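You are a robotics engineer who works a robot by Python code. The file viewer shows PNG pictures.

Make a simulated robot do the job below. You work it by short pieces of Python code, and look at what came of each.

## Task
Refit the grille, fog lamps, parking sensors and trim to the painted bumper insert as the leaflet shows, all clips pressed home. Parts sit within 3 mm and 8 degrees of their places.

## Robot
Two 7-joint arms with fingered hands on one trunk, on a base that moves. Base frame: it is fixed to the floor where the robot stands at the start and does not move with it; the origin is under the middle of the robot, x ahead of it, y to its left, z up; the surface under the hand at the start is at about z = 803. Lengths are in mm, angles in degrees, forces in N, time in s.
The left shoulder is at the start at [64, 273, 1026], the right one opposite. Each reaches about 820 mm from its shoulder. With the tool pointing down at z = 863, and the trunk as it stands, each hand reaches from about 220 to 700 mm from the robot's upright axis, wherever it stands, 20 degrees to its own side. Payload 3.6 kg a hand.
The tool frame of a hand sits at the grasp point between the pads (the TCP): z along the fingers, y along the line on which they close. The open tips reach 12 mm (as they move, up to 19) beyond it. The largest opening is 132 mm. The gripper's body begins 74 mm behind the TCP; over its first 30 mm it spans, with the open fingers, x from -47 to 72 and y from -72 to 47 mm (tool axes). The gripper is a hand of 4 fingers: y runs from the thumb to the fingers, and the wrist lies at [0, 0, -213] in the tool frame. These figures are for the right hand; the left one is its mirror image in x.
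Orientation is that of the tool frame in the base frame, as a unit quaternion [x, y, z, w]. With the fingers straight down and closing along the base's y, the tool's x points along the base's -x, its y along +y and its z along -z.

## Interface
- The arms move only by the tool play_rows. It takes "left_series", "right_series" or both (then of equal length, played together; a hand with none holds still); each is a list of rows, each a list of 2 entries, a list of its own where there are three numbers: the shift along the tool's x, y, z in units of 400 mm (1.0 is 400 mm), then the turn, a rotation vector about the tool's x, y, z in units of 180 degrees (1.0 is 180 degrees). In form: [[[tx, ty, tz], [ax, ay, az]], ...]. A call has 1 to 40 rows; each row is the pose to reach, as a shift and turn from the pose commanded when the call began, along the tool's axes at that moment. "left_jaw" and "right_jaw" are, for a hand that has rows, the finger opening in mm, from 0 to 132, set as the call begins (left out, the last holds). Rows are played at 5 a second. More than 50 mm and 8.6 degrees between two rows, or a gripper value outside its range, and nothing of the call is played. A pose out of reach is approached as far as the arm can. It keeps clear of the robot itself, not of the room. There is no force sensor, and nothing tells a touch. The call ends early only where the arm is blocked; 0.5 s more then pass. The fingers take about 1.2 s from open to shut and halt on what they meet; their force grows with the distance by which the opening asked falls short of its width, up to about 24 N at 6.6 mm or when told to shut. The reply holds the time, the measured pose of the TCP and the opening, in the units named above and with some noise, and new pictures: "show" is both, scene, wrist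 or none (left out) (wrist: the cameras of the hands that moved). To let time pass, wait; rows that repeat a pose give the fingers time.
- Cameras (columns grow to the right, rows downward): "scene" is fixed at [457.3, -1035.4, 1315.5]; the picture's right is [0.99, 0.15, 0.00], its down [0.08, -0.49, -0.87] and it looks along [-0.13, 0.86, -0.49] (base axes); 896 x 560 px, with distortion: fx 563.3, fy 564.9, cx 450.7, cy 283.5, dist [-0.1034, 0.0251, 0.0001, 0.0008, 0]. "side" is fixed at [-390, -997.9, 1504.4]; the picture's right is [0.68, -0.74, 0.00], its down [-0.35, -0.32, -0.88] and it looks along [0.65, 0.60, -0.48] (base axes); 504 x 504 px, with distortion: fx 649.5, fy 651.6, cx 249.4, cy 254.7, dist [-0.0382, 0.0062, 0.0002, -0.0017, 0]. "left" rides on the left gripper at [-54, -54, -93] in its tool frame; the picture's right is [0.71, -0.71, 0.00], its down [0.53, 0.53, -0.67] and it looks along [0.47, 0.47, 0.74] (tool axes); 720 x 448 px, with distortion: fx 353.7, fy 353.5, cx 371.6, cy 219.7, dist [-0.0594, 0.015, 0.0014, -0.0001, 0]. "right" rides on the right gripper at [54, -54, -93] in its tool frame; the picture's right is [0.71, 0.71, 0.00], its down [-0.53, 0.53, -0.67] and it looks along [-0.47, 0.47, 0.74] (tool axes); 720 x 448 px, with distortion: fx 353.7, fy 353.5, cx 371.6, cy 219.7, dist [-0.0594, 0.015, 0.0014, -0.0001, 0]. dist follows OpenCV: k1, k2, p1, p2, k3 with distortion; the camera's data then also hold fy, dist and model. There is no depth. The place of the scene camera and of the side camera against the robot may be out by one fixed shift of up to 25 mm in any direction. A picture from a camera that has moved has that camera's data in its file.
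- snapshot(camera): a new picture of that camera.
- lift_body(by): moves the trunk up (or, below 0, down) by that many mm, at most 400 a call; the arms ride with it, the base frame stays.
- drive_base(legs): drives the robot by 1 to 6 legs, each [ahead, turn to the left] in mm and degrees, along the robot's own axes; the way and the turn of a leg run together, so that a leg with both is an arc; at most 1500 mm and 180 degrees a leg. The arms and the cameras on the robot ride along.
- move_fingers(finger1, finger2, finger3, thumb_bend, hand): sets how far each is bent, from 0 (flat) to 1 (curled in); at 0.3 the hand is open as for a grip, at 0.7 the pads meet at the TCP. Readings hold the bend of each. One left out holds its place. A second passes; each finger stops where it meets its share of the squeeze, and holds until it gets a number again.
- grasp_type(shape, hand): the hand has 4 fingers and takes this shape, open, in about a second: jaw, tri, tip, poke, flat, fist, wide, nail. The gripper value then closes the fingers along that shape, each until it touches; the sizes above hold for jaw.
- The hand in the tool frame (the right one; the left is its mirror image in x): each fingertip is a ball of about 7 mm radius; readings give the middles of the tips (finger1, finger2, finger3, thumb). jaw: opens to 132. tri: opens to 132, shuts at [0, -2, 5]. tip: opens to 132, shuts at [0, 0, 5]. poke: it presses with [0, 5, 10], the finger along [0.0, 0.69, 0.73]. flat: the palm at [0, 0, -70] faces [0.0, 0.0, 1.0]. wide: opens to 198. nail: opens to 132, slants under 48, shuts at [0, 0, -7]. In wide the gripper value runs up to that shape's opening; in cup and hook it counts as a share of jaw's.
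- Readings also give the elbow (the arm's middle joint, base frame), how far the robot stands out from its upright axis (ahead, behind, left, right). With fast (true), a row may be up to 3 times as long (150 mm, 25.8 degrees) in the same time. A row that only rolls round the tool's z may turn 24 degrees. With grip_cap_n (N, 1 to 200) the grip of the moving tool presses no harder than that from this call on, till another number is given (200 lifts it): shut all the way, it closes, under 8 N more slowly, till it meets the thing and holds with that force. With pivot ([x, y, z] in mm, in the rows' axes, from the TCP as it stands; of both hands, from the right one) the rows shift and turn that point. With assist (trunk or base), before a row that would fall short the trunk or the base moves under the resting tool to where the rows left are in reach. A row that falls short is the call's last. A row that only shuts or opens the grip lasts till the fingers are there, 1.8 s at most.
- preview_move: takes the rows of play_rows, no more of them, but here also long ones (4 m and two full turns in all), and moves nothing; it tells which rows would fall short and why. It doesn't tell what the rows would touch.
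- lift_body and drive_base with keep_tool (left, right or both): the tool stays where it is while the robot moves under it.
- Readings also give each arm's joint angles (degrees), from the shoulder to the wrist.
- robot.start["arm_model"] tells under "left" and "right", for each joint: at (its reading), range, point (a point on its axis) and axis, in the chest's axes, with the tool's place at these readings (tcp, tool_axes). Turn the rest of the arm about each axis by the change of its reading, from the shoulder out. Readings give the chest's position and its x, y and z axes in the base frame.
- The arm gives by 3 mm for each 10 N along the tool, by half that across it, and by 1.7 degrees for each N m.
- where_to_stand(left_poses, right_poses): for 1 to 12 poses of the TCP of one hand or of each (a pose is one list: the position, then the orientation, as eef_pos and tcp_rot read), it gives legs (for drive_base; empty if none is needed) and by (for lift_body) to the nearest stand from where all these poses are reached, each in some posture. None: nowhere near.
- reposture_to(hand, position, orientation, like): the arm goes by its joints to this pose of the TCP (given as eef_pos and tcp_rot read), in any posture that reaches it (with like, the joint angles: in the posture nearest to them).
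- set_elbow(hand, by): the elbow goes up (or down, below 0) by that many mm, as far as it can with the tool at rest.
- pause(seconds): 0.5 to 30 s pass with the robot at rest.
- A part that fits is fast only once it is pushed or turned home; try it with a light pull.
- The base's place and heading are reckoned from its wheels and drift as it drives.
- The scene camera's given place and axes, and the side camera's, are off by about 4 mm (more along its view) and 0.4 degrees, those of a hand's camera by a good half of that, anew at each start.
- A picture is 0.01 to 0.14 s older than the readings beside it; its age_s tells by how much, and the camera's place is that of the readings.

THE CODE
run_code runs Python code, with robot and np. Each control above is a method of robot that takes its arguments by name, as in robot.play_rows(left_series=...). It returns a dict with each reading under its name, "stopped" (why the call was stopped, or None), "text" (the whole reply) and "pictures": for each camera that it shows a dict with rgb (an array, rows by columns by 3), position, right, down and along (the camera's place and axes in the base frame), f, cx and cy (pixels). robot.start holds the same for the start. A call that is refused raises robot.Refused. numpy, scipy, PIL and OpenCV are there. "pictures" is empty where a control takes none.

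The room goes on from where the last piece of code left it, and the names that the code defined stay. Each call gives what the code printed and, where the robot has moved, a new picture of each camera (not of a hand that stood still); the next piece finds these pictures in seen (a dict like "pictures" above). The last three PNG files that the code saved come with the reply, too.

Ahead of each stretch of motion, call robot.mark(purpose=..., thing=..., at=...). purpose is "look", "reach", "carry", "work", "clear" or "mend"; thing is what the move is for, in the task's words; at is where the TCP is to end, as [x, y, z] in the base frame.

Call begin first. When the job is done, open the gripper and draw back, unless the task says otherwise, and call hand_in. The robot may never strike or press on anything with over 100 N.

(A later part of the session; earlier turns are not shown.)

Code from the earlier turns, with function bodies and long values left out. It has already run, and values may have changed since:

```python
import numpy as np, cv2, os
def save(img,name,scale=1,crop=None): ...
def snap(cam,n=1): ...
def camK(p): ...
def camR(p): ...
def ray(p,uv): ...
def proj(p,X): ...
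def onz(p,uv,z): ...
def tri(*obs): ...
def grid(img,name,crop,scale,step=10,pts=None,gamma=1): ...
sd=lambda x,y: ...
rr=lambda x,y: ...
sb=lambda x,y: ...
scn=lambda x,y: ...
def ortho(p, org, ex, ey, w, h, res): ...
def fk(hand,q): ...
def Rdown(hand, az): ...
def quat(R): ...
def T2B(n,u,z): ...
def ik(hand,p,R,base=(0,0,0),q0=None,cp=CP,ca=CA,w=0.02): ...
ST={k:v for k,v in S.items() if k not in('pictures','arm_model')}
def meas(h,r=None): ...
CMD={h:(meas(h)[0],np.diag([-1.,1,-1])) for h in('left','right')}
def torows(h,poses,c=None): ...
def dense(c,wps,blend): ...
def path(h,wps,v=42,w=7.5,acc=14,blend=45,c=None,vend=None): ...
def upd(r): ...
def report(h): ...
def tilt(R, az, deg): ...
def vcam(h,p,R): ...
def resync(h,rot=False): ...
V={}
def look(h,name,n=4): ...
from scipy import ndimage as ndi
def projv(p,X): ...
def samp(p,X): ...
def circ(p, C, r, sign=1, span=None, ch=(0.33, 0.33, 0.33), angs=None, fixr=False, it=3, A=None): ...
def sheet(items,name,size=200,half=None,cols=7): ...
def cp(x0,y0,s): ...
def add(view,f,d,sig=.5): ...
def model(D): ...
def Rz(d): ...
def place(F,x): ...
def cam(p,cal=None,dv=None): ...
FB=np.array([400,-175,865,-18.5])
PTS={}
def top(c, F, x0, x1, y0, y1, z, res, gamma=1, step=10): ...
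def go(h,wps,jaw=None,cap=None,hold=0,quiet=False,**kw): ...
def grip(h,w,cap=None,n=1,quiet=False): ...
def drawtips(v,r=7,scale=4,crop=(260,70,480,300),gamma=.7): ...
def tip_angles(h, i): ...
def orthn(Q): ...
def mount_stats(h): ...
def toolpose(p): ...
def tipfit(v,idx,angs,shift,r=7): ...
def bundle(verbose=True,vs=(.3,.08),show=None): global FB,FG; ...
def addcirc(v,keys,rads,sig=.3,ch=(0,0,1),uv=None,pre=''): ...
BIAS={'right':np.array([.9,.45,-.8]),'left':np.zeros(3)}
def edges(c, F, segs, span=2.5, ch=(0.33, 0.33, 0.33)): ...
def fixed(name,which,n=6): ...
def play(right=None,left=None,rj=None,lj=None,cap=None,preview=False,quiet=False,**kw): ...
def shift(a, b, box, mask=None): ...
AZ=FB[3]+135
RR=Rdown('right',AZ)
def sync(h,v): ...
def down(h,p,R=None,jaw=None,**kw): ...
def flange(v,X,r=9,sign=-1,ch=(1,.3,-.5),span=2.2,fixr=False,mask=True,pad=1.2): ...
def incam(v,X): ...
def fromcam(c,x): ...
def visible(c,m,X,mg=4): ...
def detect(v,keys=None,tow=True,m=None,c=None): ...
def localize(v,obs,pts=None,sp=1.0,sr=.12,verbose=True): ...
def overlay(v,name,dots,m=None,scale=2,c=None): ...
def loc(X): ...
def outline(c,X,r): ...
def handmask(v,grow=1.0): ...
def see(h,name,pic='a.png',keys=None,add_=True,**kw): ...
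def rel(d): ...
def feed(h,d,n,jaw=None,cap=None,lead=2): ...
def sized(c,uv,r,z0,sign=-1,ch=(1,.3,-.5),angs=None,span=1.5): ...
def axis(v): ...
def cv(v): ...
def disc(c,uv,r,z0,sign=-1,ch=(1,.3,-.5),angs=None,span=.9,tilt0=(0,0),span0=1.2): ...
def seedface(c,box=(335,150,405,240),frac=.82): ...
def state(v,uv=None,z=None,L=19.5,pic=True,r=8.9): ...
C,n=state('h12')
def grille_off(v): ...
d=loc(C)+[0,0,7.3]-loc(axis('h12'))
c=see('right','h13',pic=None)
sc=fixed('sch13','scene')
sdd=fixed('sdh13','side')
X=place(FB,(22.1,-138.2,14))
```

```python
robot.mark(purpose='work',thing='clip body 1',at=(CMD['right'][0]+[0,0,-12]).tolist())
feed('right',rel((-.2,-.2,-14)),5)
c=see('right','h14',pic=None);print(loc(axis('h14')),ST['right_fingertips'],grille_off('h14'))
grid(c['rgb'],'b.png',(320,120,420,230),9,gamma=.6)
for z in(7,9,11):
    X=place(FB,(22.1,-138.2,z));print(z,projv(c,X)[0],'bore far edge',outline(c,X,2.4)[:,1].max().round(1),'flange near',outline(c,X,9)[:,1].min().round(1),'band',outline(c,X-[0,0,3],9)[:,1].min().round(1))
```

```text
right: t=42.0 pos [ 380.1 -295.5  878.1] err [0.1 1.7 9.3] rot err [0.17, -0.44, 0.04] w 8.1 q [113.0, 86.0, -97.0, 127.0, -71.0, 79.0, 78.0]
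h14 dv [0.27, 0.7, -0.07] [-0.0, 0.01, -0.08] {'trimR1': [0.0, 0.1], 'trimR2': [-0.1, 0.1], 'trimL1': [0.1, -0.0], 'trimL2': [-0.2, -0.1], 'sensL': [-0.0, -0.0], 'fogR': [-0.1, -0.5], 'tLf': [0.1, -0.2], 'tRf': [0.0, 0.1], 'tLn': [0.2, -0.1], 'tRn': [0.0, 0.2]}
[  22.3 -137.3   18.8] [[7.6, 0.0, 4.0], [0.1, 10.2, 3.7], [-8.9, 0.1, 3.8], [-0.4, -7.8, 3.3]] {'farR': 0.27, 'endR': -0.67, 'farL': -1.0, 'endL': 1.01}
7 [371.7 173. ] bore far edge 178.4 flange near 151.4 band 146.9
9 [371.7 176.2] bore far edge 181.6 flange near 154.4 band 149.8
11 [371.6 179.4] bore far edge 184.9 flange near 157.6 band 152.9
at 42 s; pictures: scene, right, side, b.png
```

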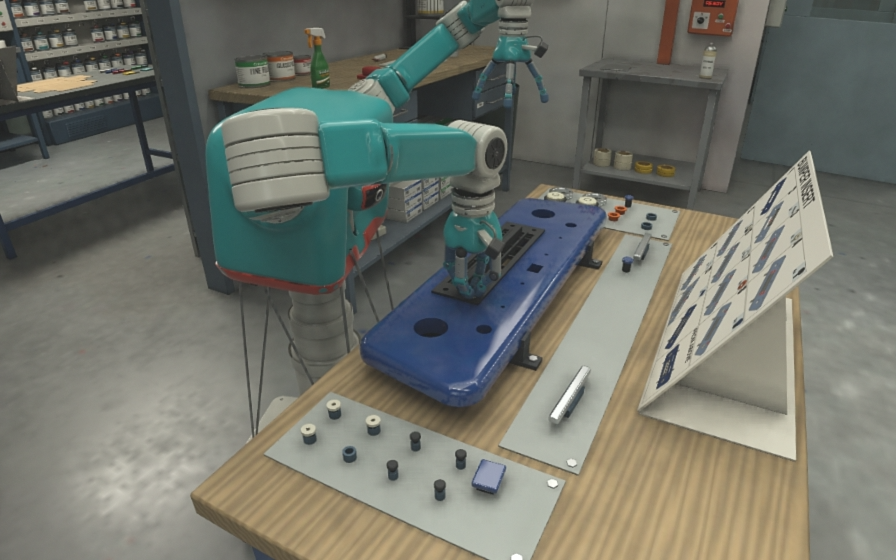

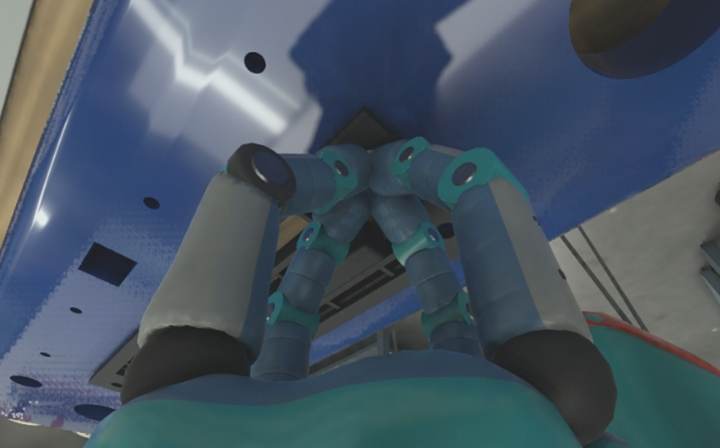

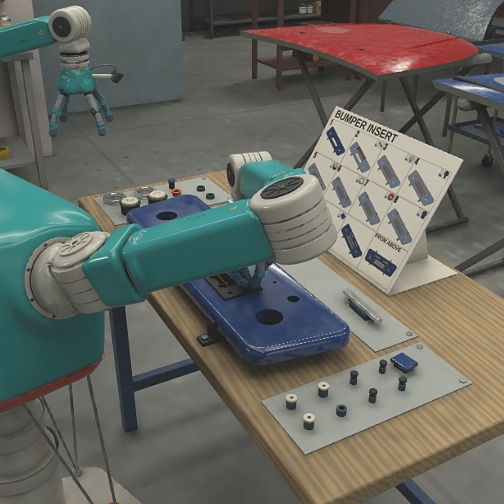

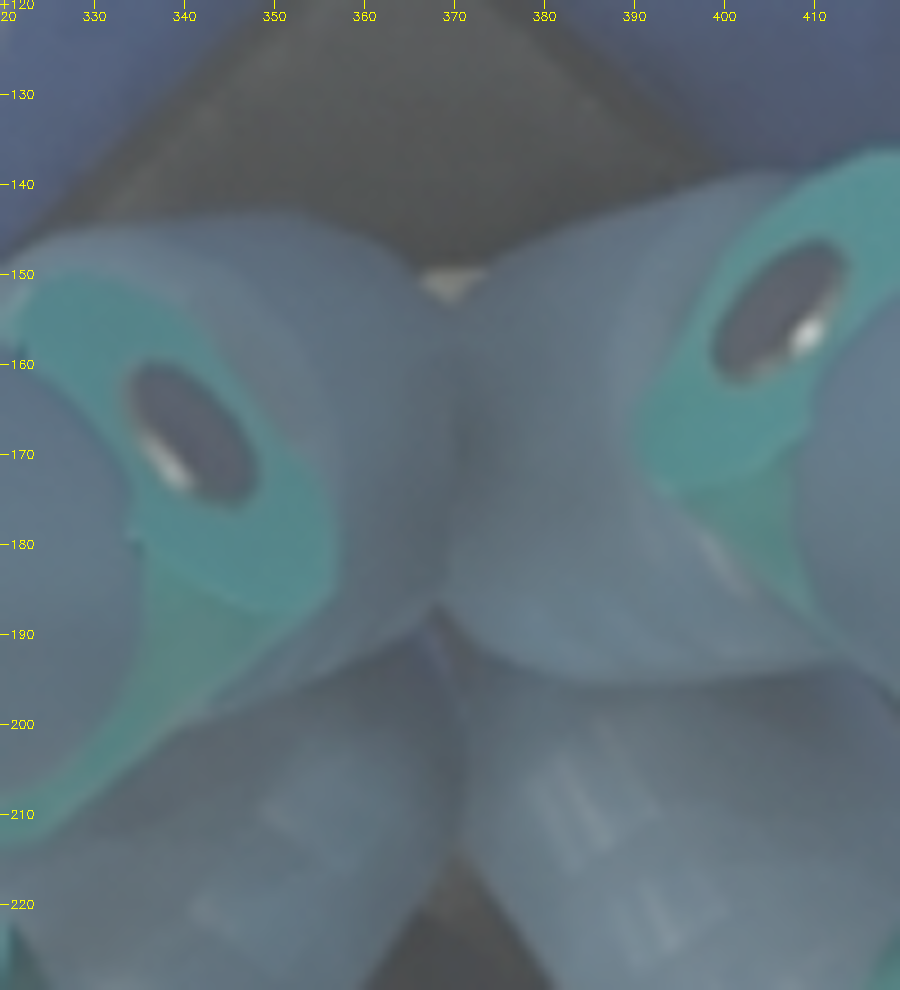

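```python
p0,R0=CMD['right']
robot.mark(purpose='clear',thing='clip body 1',at=(p0+[0,0,38]).tolist())
r=play([(p0+[0,0,dz],R0) for dz in (14,28,38)],rj=42)
c=see('right','h15',pic=None);print(loc(axis('h15')),grille_off('h15'))
uv=projv(c,place(FB,(22.1,-138.2,7.6)))[0]
C,n=state('h15',uv=uv,z=7.6,pic=False)
grid(c['rgb'],'b.png',(320,90,420,200),9,gamma=.6,pts=np.vstack([outline(c,C,8.9)[::2],outline(c,place(FB,np.r_[loc(C)[:2],4.4]),9)[::3]]))
```

```text
right: t=43.0 pos [ 379.6 -295.4  908.5] err [-0.4  1.8  1.7] rot err [0.09, 0.07, -0.05] w 42.5 q [116.0, 87.0, -94.0, 125.0, -67.0, 83.0, 77.0]
h15 dv [0.75, 0.16, 0.46] [0.01, 0.04, -0.11] {'trimR1': [-0.0, -0.0], 'trimL1': [0.1, 0.1], 'trimL2': [-0.0, 0.1], 'sensL': [0.0, -0.0], 'fogL': [-0.1, -0.1], 'tLf': [0.0, -0.1], 'tRf': [-0.1, 0.2]}
[  21.8 -138.    49.5] {'farR': 0.27, 'endR': -0.48, 'farL': -0.63, 'endL': 1.29, 'nearR': -0.38}
h15 axis [  21.8 -138.    49.5] flange [  22.9 -138.9   10.2] lean [1.3 1.2] stem end [  22.4 -139.3   -9.3] 0.043 [[27.4, -0.6, 5.1], [0.0, 27.3, 6.1], [-28.0, 0.5, 5.0], [0.0, -29.0, 4.7]]
at 43 s; pictures: scene, right, side, b.png
```

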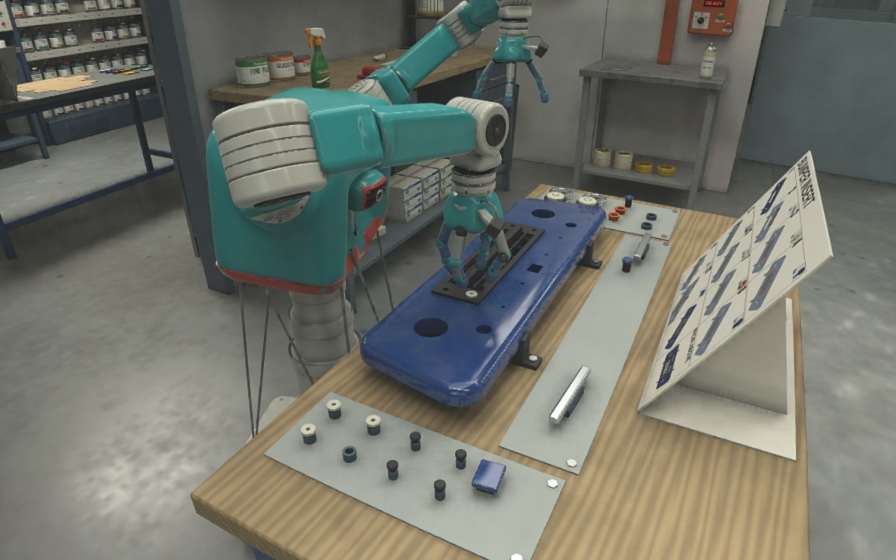

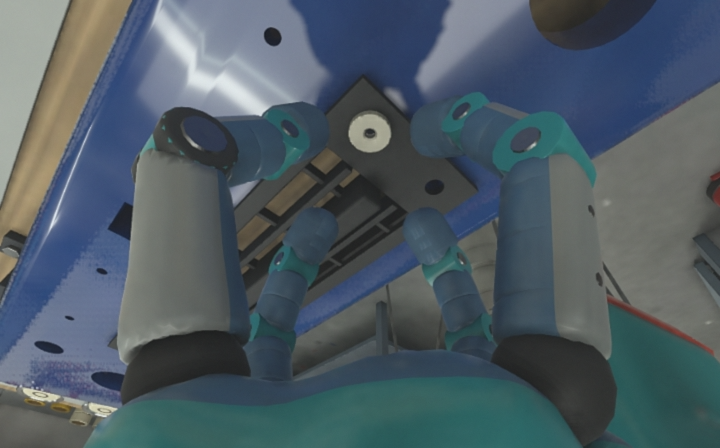

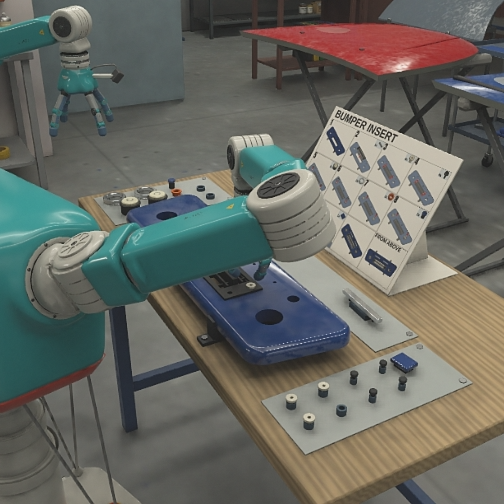

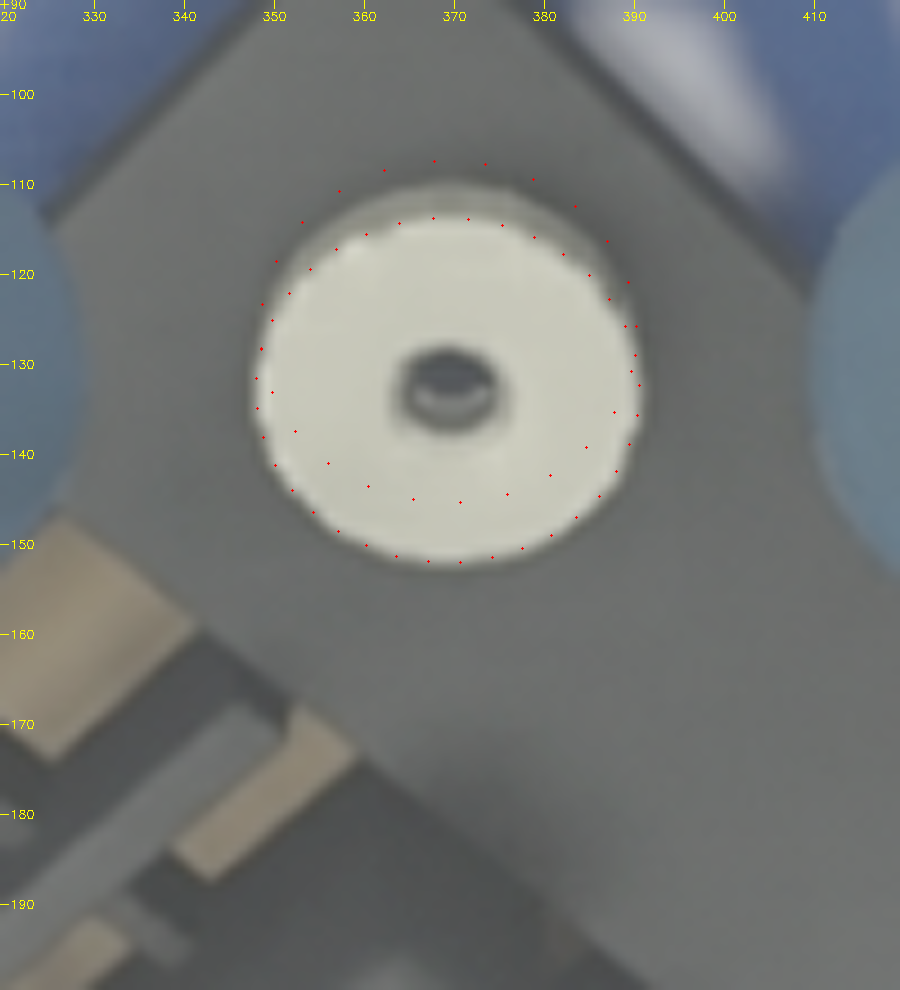

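```python
sc=fixed('sch15','scene');sdd=fixed('sdh15','side')
def multi(cams,X,r,**kw):
    ob=[];it=[]
    for cc in cams:
        Y=X
        C,r_=circ(cc,Y,r,**kw);ob.append((cc,projv(cc,C)[0]));it.append((cc,C,r_,'%.1f'%r_))
    return tri(*ob),it
(X,e),it=multi([c,sc,sdd],place(FB,(22.1,-138.2,8)),8.9,sign=-1,ch=(1,.3,-.5),span=2);print('flange',loc(X),e)
(X,e),it2=multi([c,sc,sdd],place(FB,(-22.1,-138.6,4.5)),4.7,span=2);print('grille hole',loc(X),e)
sheet(it+it2,'a.png',cols=6,size=240)
```

```text
flange [  22.3 -138.4    8.7] [array([ 0. , -0.1]), array([ 0., -0.]), array([-0.,  0.])]
grille hole [ -22.  -138.8    4.8] [array([ 0.2, -0. ]), array([0.1, 0. ]), array([-0.,  0.])]
at 43 s; pictures: a.png
```

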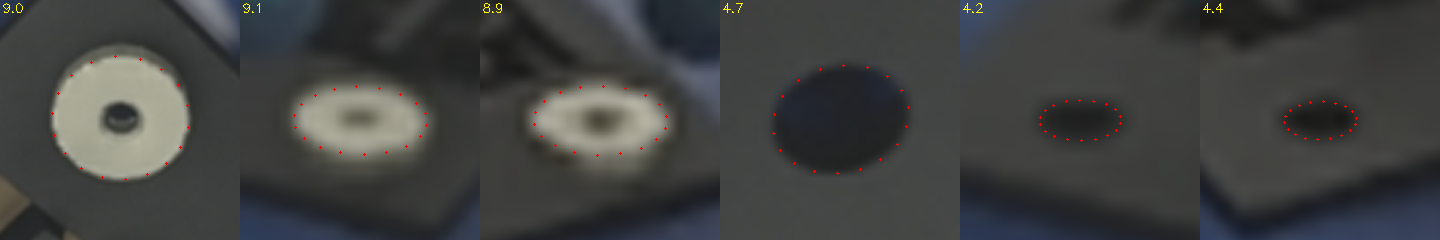

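```python
BIAS['right']=np.array([.3,1.5,1.1])
def travel(h,p,R,zs,jaw=None,first=None,blend=45,**kw):
    c0=CMD[h];pre=[]
    if first: pre=[(c0[0]+[0,0,dz],c0[1]) for dz in first];c0=pre[-1]
    wp=[(np.r_[c0[0][:2],max(zs,c0[0][2]+1)],c0[1])] if zs>c0[0][2]+3 else []
    ps=pre+path(h,wp+[(np.r_[p[:2],zs],R),(np.array(p,float),R)],c=c0,blend=blend,**kw)
    if not play(**{h:ps},preview=True,quiet=True): raise RuntimeError('not in reach')
    return play(**{h:ps,h[0]+'j':jaw})
def at_body(k,name):
    v=look('right',name);c=cam(name)
    uv,wd=seedface(c,frac=.75);C,n,res=disc(c,uv,8.9,820.7+(toolpose(name)[0][2]-meas('right')[0][2])/2)
    d=C-toolpose(name)[0];print('flange-tcp',np.round(d,2).tolist(),'lean',np.degrees(n)[:2],round(res,3),'z',C[2].round(1))
    grid(c['rgb'],'b.png',(300,120,440,250),5,pts=outline(c,C,8.9)[::3]);return d
pg=PTS['b3']+[0,0,5.3]-BIAS['right']
robot.mark(purpose='reach',thing='clip body 2',at=pg.tolist())
travel('right',pg,RR,908,jaw=36)
d=at_body('b3','i1')
```

```text
right: t=45.5 pos [ 290.3 -537.8  825.6] err [1.8 0.5 0.7] rot err [0.09, 0.07, -0.05] w 36.0 q [106.0, 126.0, -109.0, 122.0, -81.0, 80.0, 32.0]
flange-tcp [0.26, 0.16, -4.29] lean [-0.1  0.1] 0.066 z 820.4
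at 46 s; pictures: scene, right, side, b.png
```

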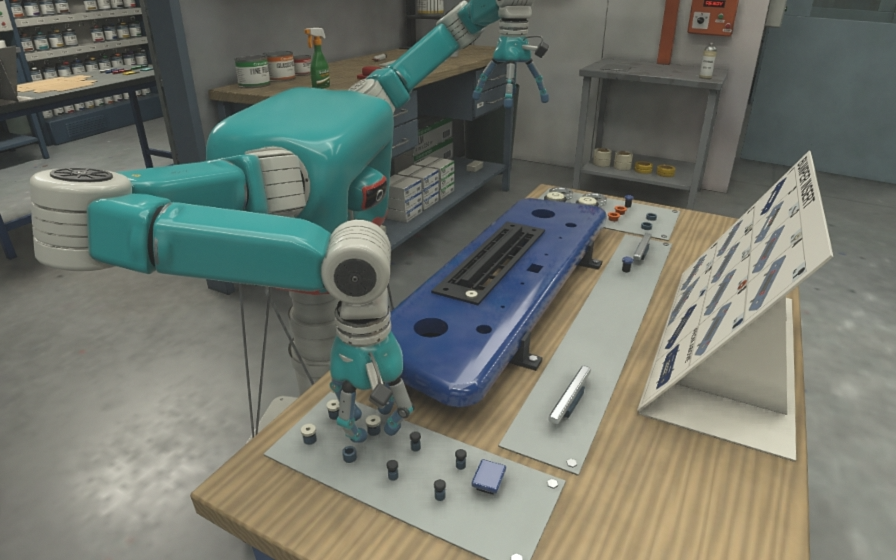

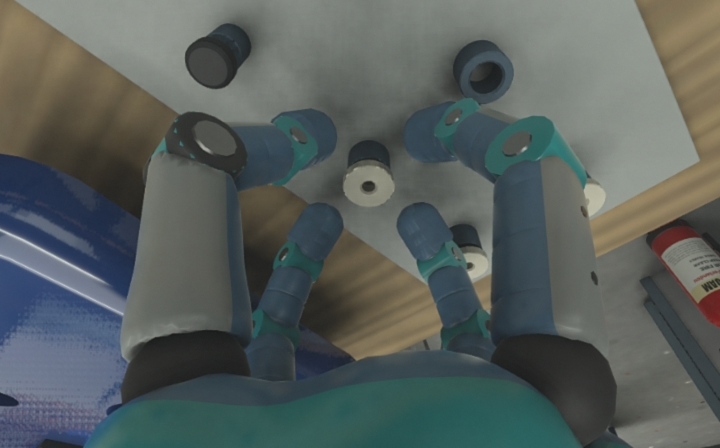

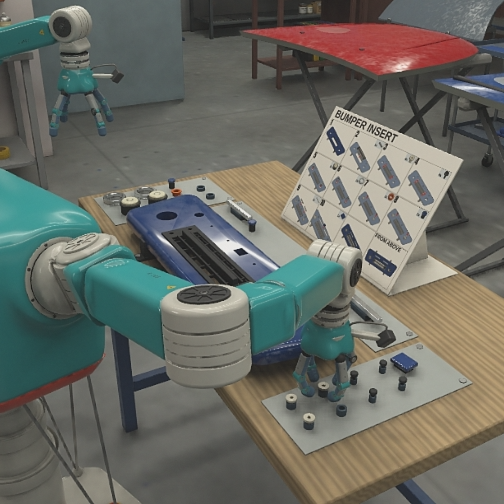

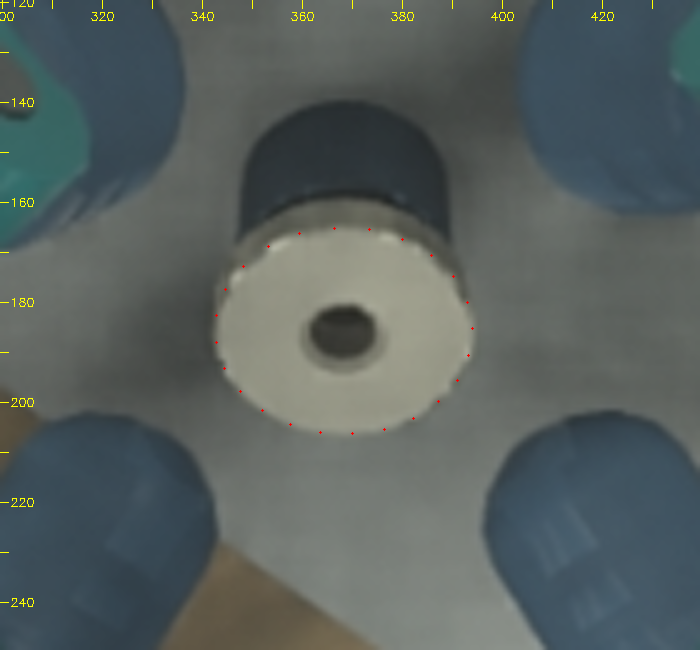

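```python
def grab_body(name,d,prev,want=5.5):
    up=want+d[2]; corr=np.array([d[0],d[1],up]); corr[:2]*=np.linalg.norm(d[:2])>.6
    zf=toolpose(prev)[0][2]+d[2]
    feed('right',corr,2,lead=1,jaw=0,cap=8) if np.linalg.norm(corr)>.5 else grip('right',0,cap=8)
    look('right',name);print(ST['right_fingertips'],ST['right_width'])
    # camera shift from the still background
    sh=shift(V[prev],V[name],(175,15,262,100));print('bg shift',sh)
    return zf
def rim(c,X,r=8.9):
    # visible bits of a flange held by four fingers: left, right and far arcs
    az=np.degrees(np.arctan2(c['along'][1],c['along'][0]))
    a=np.concatenate([az+o+np.arange(-14,14.1,2) for o in(0,90,-90)])
    return circ(c,X,r,sign=-1,ch=(1,.3,-.5),angs=a,span=1.3)
def held_flange(v,uv=(369,186),depth=124.5):
    c=cv(v);X=c['position']+ray(c,uv)*depth/(ray(c,uv)@c['along'])
    for i in range(3):
        C,r_=rim(c,X);X=c['position']+(C-c['position'])*(8.9/r_ if i<2 else 1)
    return X
def stem_end(v,z,guess,r=3.95,ch=(1,.3,-.5),half=38):
    c=cv(v);az=np.degrees(np.arctan2(c['along'][1],c['along'][0]))
    C,_=circ(c,np.r_[guess[:2],z],r,sign=-1,ch=ch,angs=az+180+np.arange(-half,half+.1,2),span=1.3,fixr=True);return C
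for v in('h3','h4','h5','h6'):
    X=held_flange(v);cc=cv(v);print(v,np.round(camR(cc).T@(X-cc['position']),2),'stem end - flange',Rz(FB[3]).T@(stem_end(v,X[2]-18,X)-X))
grab_body('i2',d,'i1')
X=held_flange('i2');print('flange-tcp',X-toolpose('i2')[0])
grid(V['i2']['rgb'],'b.png',(300,120,440,250),5,pts=outline(cam('i2'),X,8.9)[::3])
```

```text
h3 [ -1.1 -11.1 122.1] stem end - flange [ -0.5  -1.5 -18. ]
h4 [ -1.  -10.7 121.4] stem end - flange [  1.   -1.4 -18. ]
h5 [ -0.9 -11.  122.3] stem end - flange [  0.3  -0.3 -18. ]
h6 [ -0.8 -11.1 122. ] stem end - flange [  0.2  -0.1 -18. ]
right: t=47.3 pos [ 290.4 -537.5  826. ] err [ 1.9  0.8 -0.2] rot err [0.16, -0.03, -0.05] w 14.7 q [106.0, 126.0, -108.0, 122.0, -81.0, 80.0, 32.0]
[[14.5, 0.0, 4.9], [0.1, 13.2, 5.0], [-11.5, 0.1, 4.3], [0.4, -13.3, 5.3]] 14.7
bg shift ([1.18, -0.77], 0.996)
flange-tcp [-0.5  0.6 -5.3]
at 47 s; pictures: scene, right, side, b.png
```

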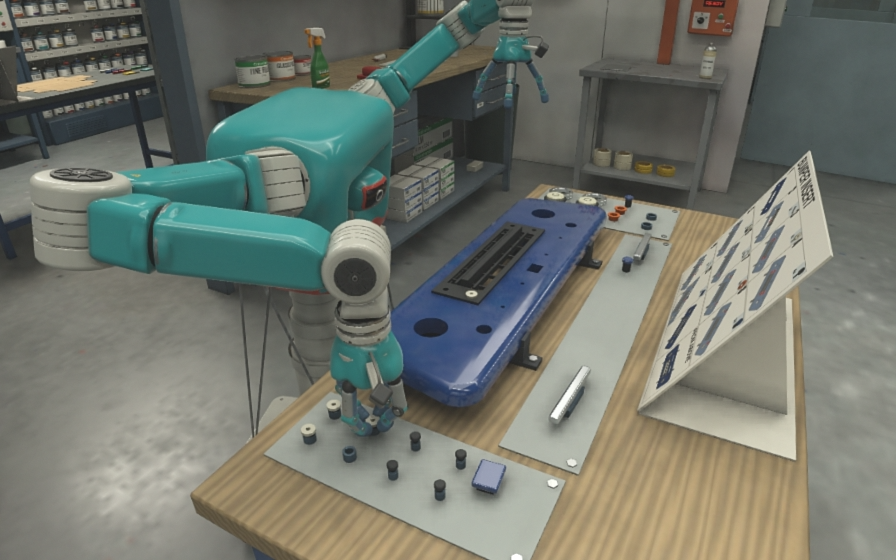

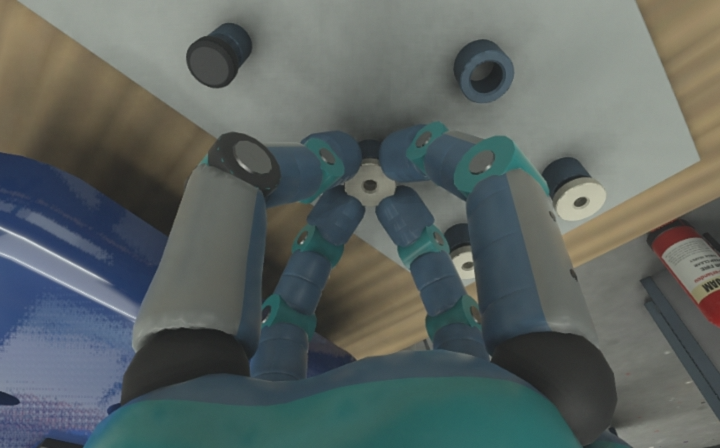

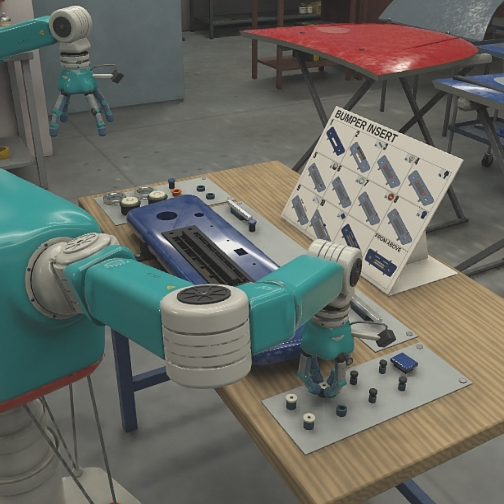

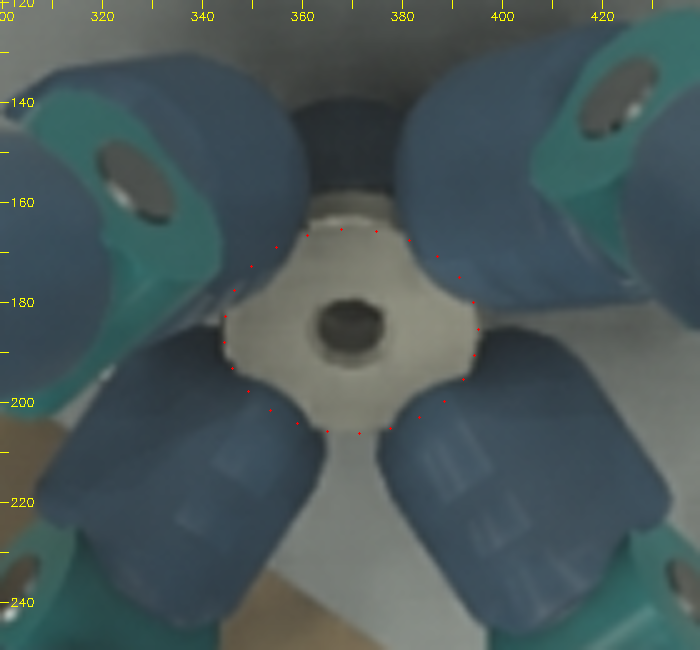

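```python
PZ=4.8
def body_hover(hole,name,dz):
    # dz: flange top below the TCP
    p=place(FB,(hole[0],hole[1],PZ+3+18+dz))-BB
    robot.mark(purpose='carry',thing=name,at=p.tolist())
    travel('right',p,RR,915,first=(3,10,22),blend=35)
def body_meas(v,dz):
    c=see('right',v,pic=None);A=axis(v)
    X=onz(c,(369.5,185.5),A[2]-dz);C,_=circ(c,X,8.9,sign=-1,ch=(1,.3,-.5),angs=np.concatenate([AZ+o+np.arange(-12,12.1,2) for o in(0,90,-90)]),span=1.3,fixr=True)
    E=stem_end(v,C[2]-18,C);print('axis',loc(A),'flange',loc(C),'stem end',loc(E),grille_off(v))
    grid(c['rgb'],'b.png',(335,125,405,215),12,gamma=.6,pts=np.vstack([outline(c,C,8.9)[::2],outline(c,E,3.95)[::3]]))
    return C,E
BB=np.array([.3,1.6,1.5])
body_hover((-22.0,-138.6),'clip body 2',5.2)
C,E=body_meas('i3',5.2)
print(outline(cv('i3'),place(FB,(-22,-138.8,PZ)),4.75)[:,1].min())
```

```text
right: t=50.6 pos [ 338.4 -280.9  888.8] err [0.8 2.3 0.6] rot err [0.0, 0.0, -0.05] w 14.8 q [115.0, 88.0, -94.0, 135.0, -69.0, 80.0, 85.0]
i3 dv [0.31, 0.44, 0.07] [0.02, 0.07, -0.06] {'trimR2': [-0.1, 0.1], 'fogL': [0.1, 0.0], 'tLn': [0.1, -0.3], 'tRn': [-0.0, 0.1]}
axis [ -22.2 -137.9   30.5] flange [ -23.1 -137.2   25.3] stem end [ -22.3 -137.7    7.3] {'farR': 0.19, 'endR': -0.78, 'farL': -0.57, 'endL': 1.03}
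141.44355149467398
at 51 s; pictures: scene, right, side, b.png
```

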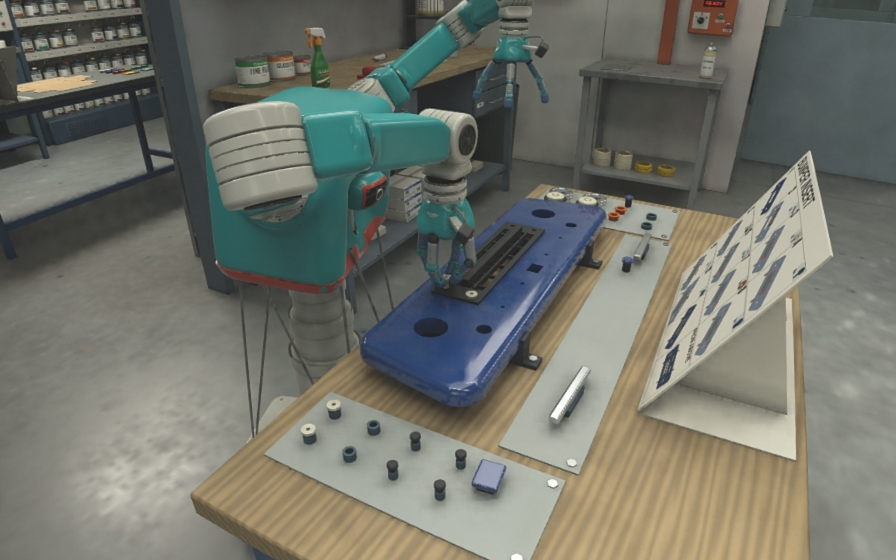

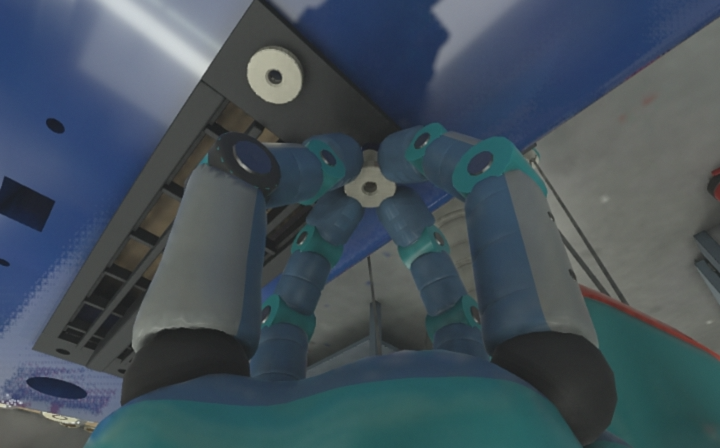

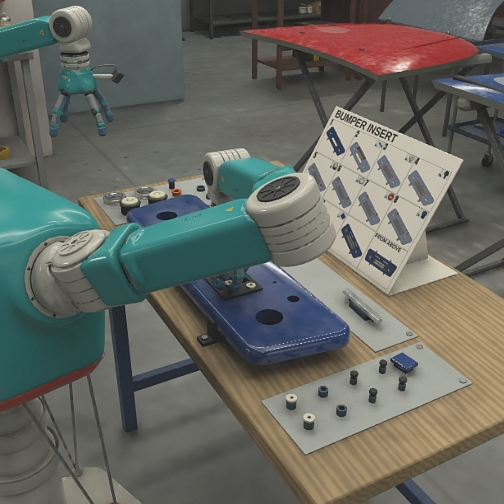

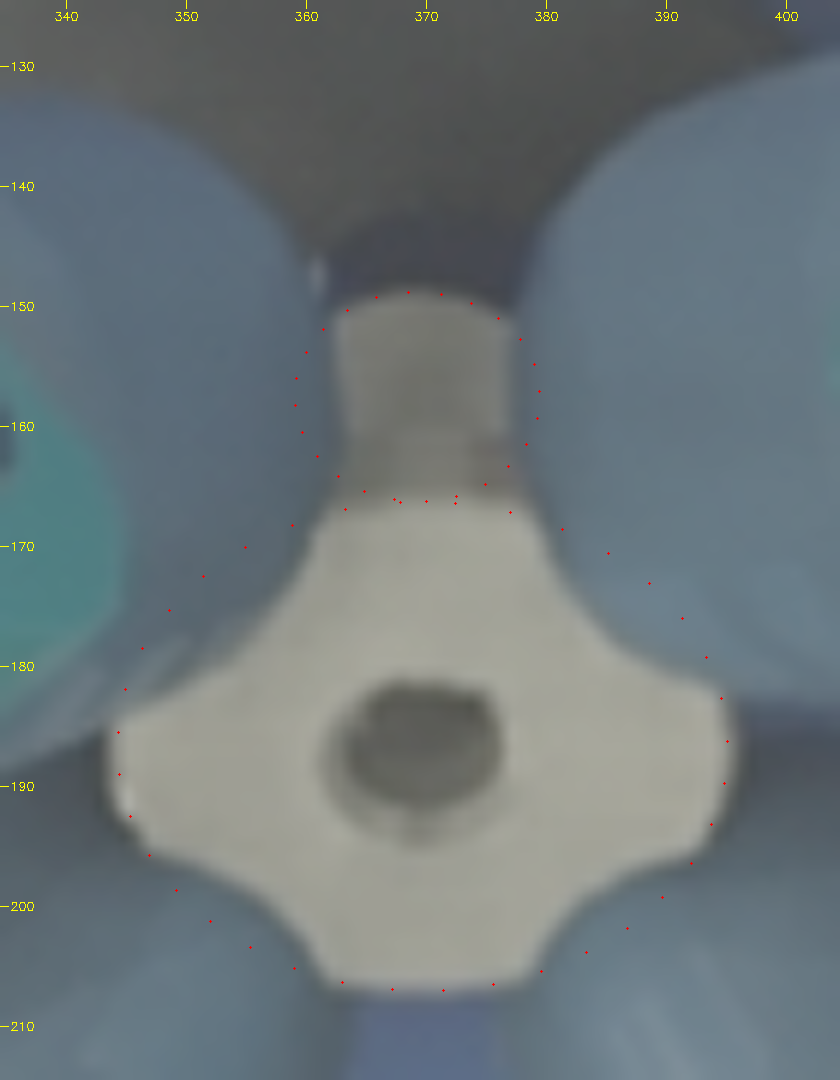

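```python
d=np.array([-22.1,-138.55,.9])-loc(E)
robot.mark(purpose='carry',thing='clip body 2',at=(CMD['right'][0]+rel(d)).tolist())
p0,R0=CMD['right'];dd=rel(d)
r=play([(p0+np.r_[dd[:2],dd[2]*f],R0) for f in(.12,.35,.7,1)])
c=see('right','i4',pic=None);print('axis',loc(axis('i4')),shift(V['i3'],V['i4'],(355,174,383,198)),ST['right_fingertips'])
grid(c['rgb'],'b.png',(335,125,405,215),10,gamma=.6)
```

```text
right: t=51.9 pos [ 338.6 -283.3  883. ] err [1.  0.8 1.1] rot err [0.23, -0.12, -0.05] w 14.8 q [114.0, 89.0, -94.0, 136.0, -70.0, 79.0, 85.0]
i4 dv [-0.2, 0.21, -0.17] [-0.04, -0.0, -0.0] {'trimR2': [-0.0, 0.0], 'fogL': [-0.0, 0.0], 'tLn': [0.1, -0.2], 'tRn': [-0.0, 0.1]}
axis [ -22.1 -139.2   24.4] ([-0.12, -0.12], 0.975) [[12.5, 0.0, 4.6], [0.1, 13.2, 5.0], [-12.4, 0.2, 4.6], [0.2, -13.8, 4.5]]
at 52 s; pictures: scene, right, side, b.png
```

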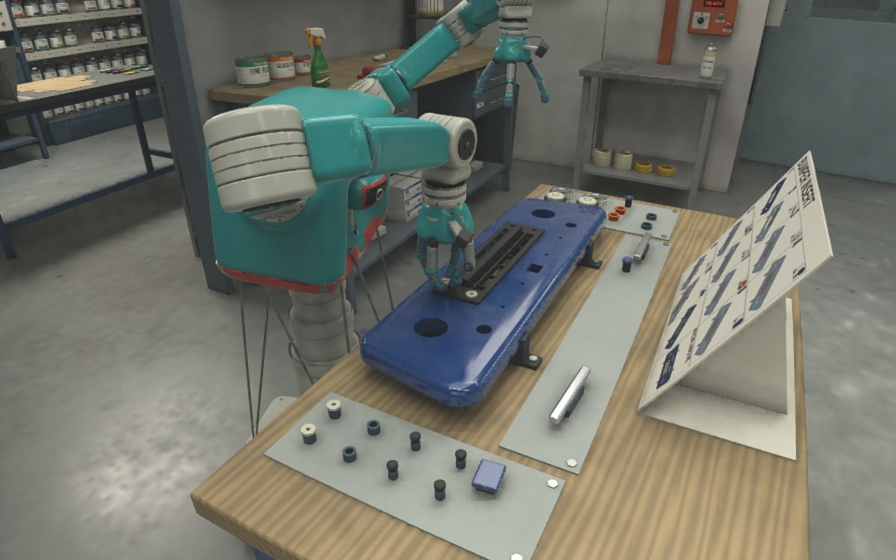

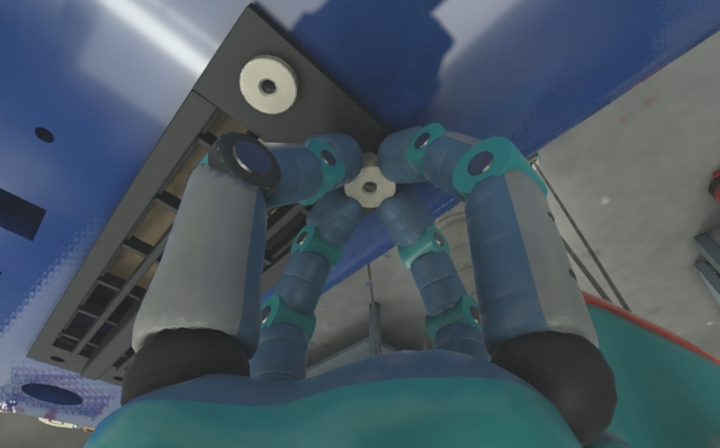

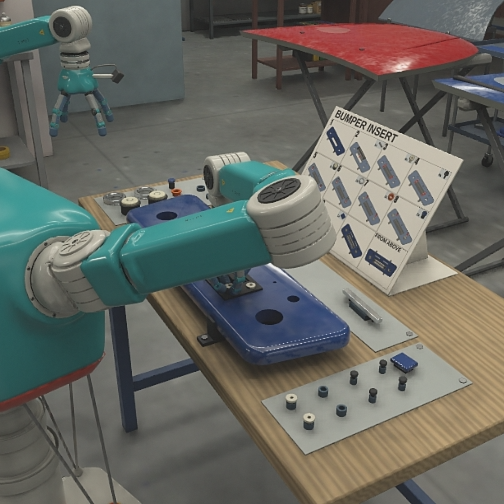

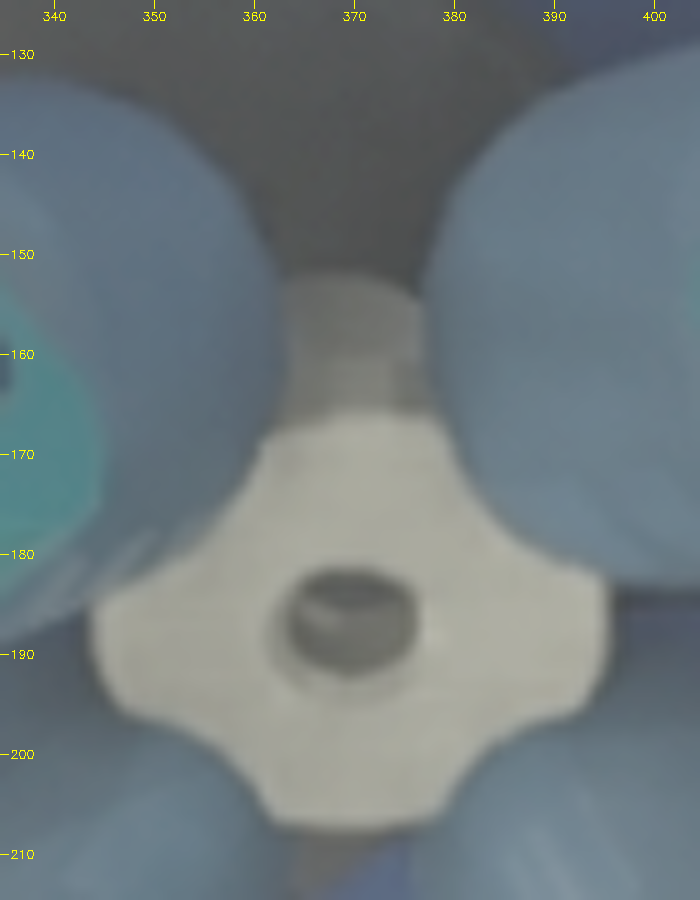

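```python
robot.mark(purpose='carry',thing='clip body 2',at=(CMD['right'][0]+rel((.1,.8,-.8))).tolist())
feed('right',rel((.1,.8,-.8)),1,lead=1)
grip('right',26)
c=see('right','i5',pic=None);C,n=state('i5',L=18)
```

```text
right: t=52.6 pos [ 338.3 -280.7  882.5] err [0.4 2.6 1.4] rot err [0.16, -0.03, -0.21] w 14.8 q [114.0, 88.0, -94.0, 136.0, -70.0, 79.0, 85.0]
right: t=53.8 pos [ 338.4 -280.6  882.5] err [0.5 2.7 1.4] rot err [0.16, -0.03, -0.05] w 25.4 q [114.0, 88.0, -94.0, 136.0, -70.0, 79.0, 85.0]
i5 dv [0.14, 1.16, 0.29] [-0.0, 0.04, -0.05] {'trimR2': [-0.0, 0.1], 'fogL': [0.0, 0.0], 'tLn': [0.1, -0.3], 'tRn': [-0.0, 0.0]}
i5 axis [ -22.  -138.5   24.1] flange [ -21.8 -139.1   10. ] lean [1.4 0.8] stem end [ -22.2 -139.4   -8. ] 0.045 [[20.4, 0.6, 6.0], [0.1, 19.3, 5.1], [-19.1, -0.5, 6.7], [-0.2, -18.5, 5.4]]
at 54 s; pictures: scene, right, side, b.png
```

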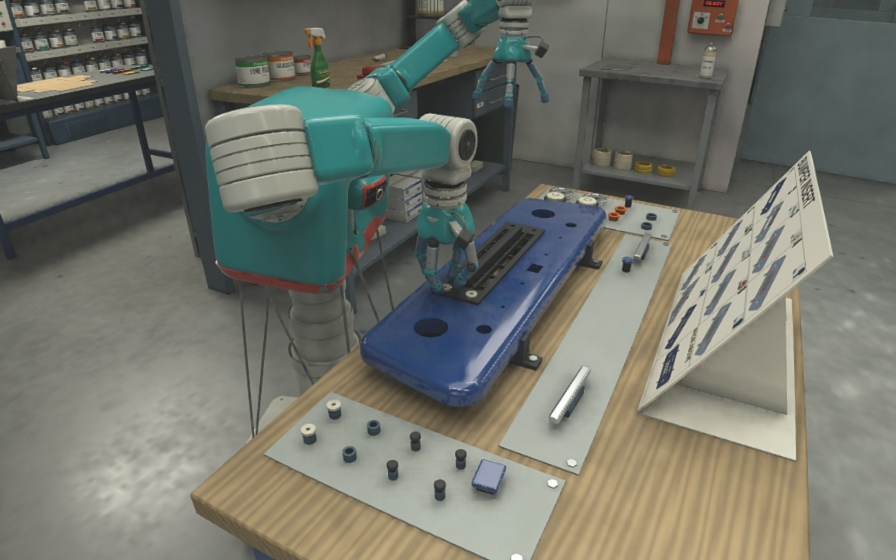

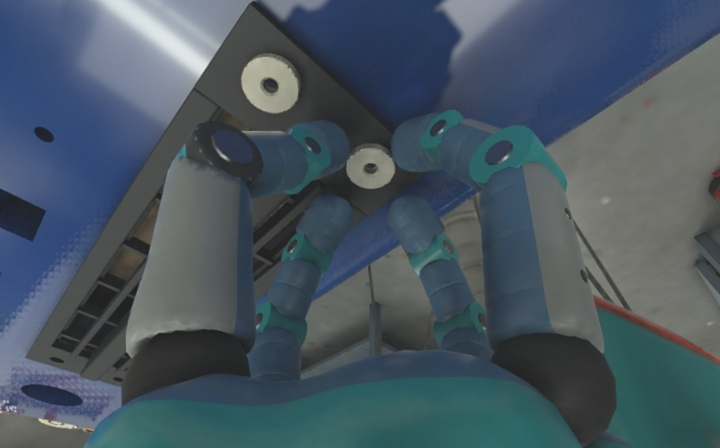

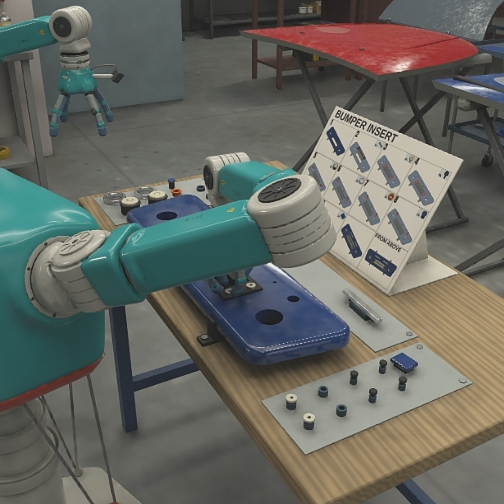

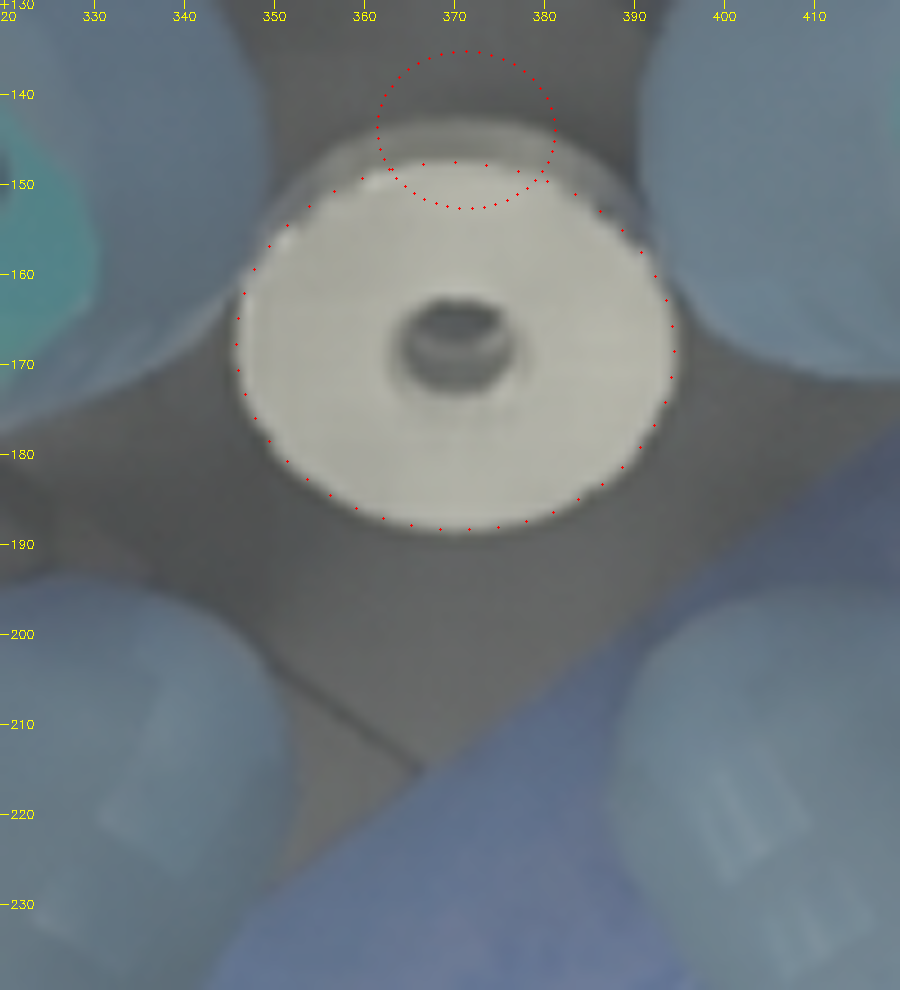

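```python
sA=fixed('tmpA','scene');dA=fixed('tmpA2','side')
def press(h,depth,n=4,d=(0,0),cap=20,shut=True):
    p0,R0=CMD[h];dd=rel((d[0],d[1],0))
    ps=([(p0,R0)] if shut else [])+[(p0+dd+[0,0,-depth*(i+1)/n],R0) for i in range(n)]
    return play(**{h:ps,h[0]+'j':0 if shut else None},cap=cap)
robot.mark(purpose='work',thing='clip body 2',at=(CMD['right'][0]+[0,0,-5]).tolist())
press('right',15,d=(0,.2))
c=see('right','i6',pic=None);print('axis',loc(axis('i6')),ST['right_fingertips'])
grid(c['rgb'],'b.png',(320,120,420,230),7,gamma=.6)
for z in(7,8,9):
    X=place(FB,(-22.1,-138.4,z));print(z,'band',outline(c,X-[0,0,3],9)[:,1].min().round(1))
```

```text
right: t=56.1 pos [ 338.1 -279.4  882. ] err [ 0.1  3.8 15.9] rot err [0.31, -0.63, -0.05] w 0.3 q [114.0, 88.0, -94.0, 136.0, -71.0, 78.0, 85.0]
i6 dv [-0.06, -0.19, -0.98] [-0.02, -0.01, 0.04] {'trimR2': [-0.0, 0.1], 'fogL': [-0.0, 0.1], 'tLn': [0.1, -0.3], 'tRn': [-0.0, -0.0]}
axis [ -22.3 -136.7   22.6] [[4.0, -0.4, 4.7], [-0.3, 5.7, 5.1], [-4.0, -0.1, 5.2], [0.2, -3.5, 3.5]]
7 band 139.5
8 band 140.9
9 band 142.3
at 56 s; pictures: scene, right, side, b.png
```

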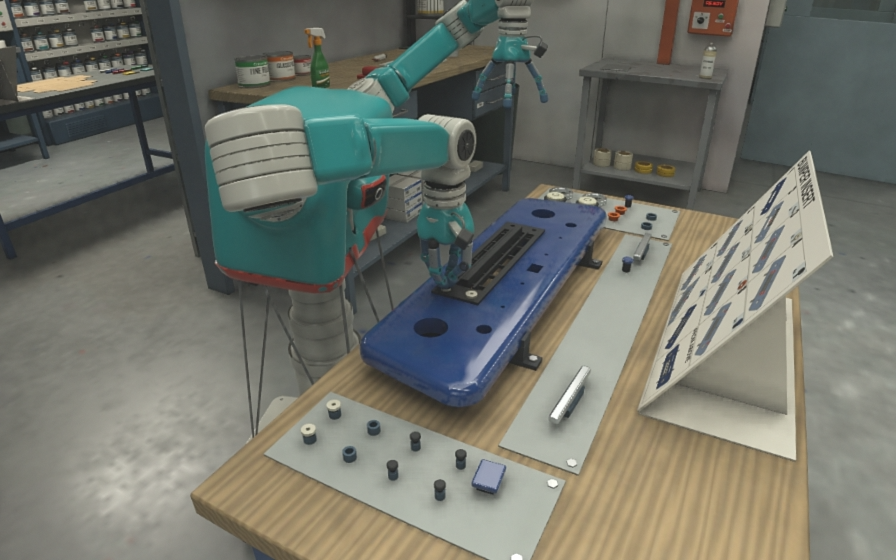

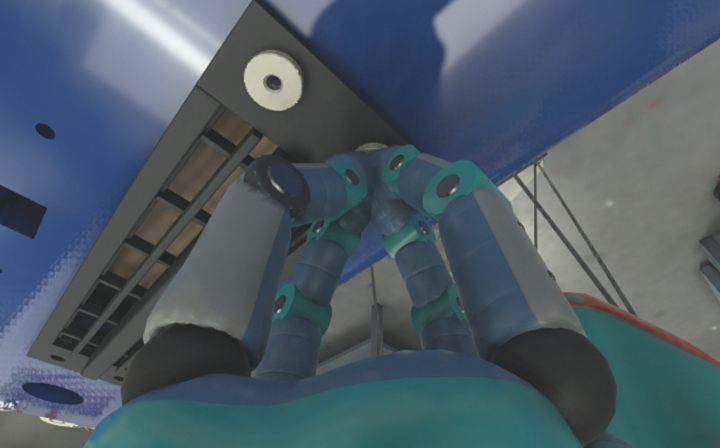

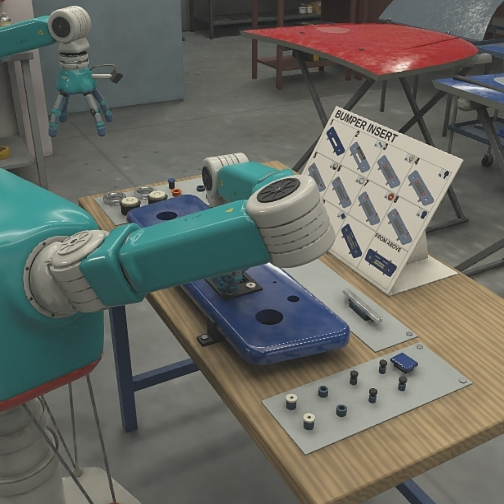

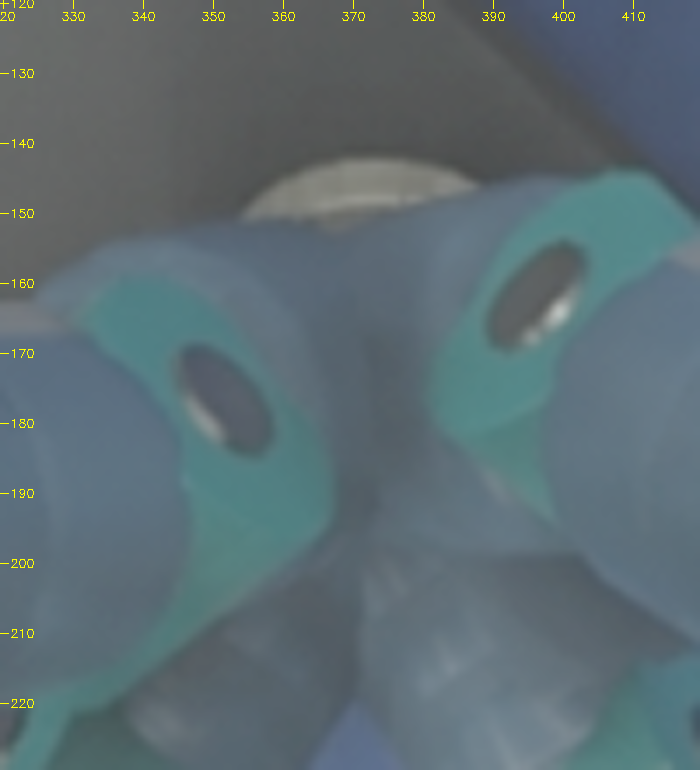

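```python
BIAS['right']=np.array([1.2,.4,.3])
pg=PTS['b1']+[0,0,5.4]-BIAS['right']
robot.mark(purpose='reach',thing='clip body 3',at=pg.tolist())
travel('right',pg,RR,912,jaw=36,first=(30,45))
d=at_body('b1','j1')
```

```text
right: t=59.2 pos [ 230.6 -516.8  826.5] err [-0.1  1.   0.7] rot err [0.16, -0.03, -0.05] w 35.1 q [109.0, 138.0, -109.0, 133.0, -84.0, 84.0, 33.0]
flange-tcp [1.58, -1.27, -6.62] lean [ 0.7 -0. ] 0.062 z 819.4
at 59 s; pictures: scene, right, side, b.png
```

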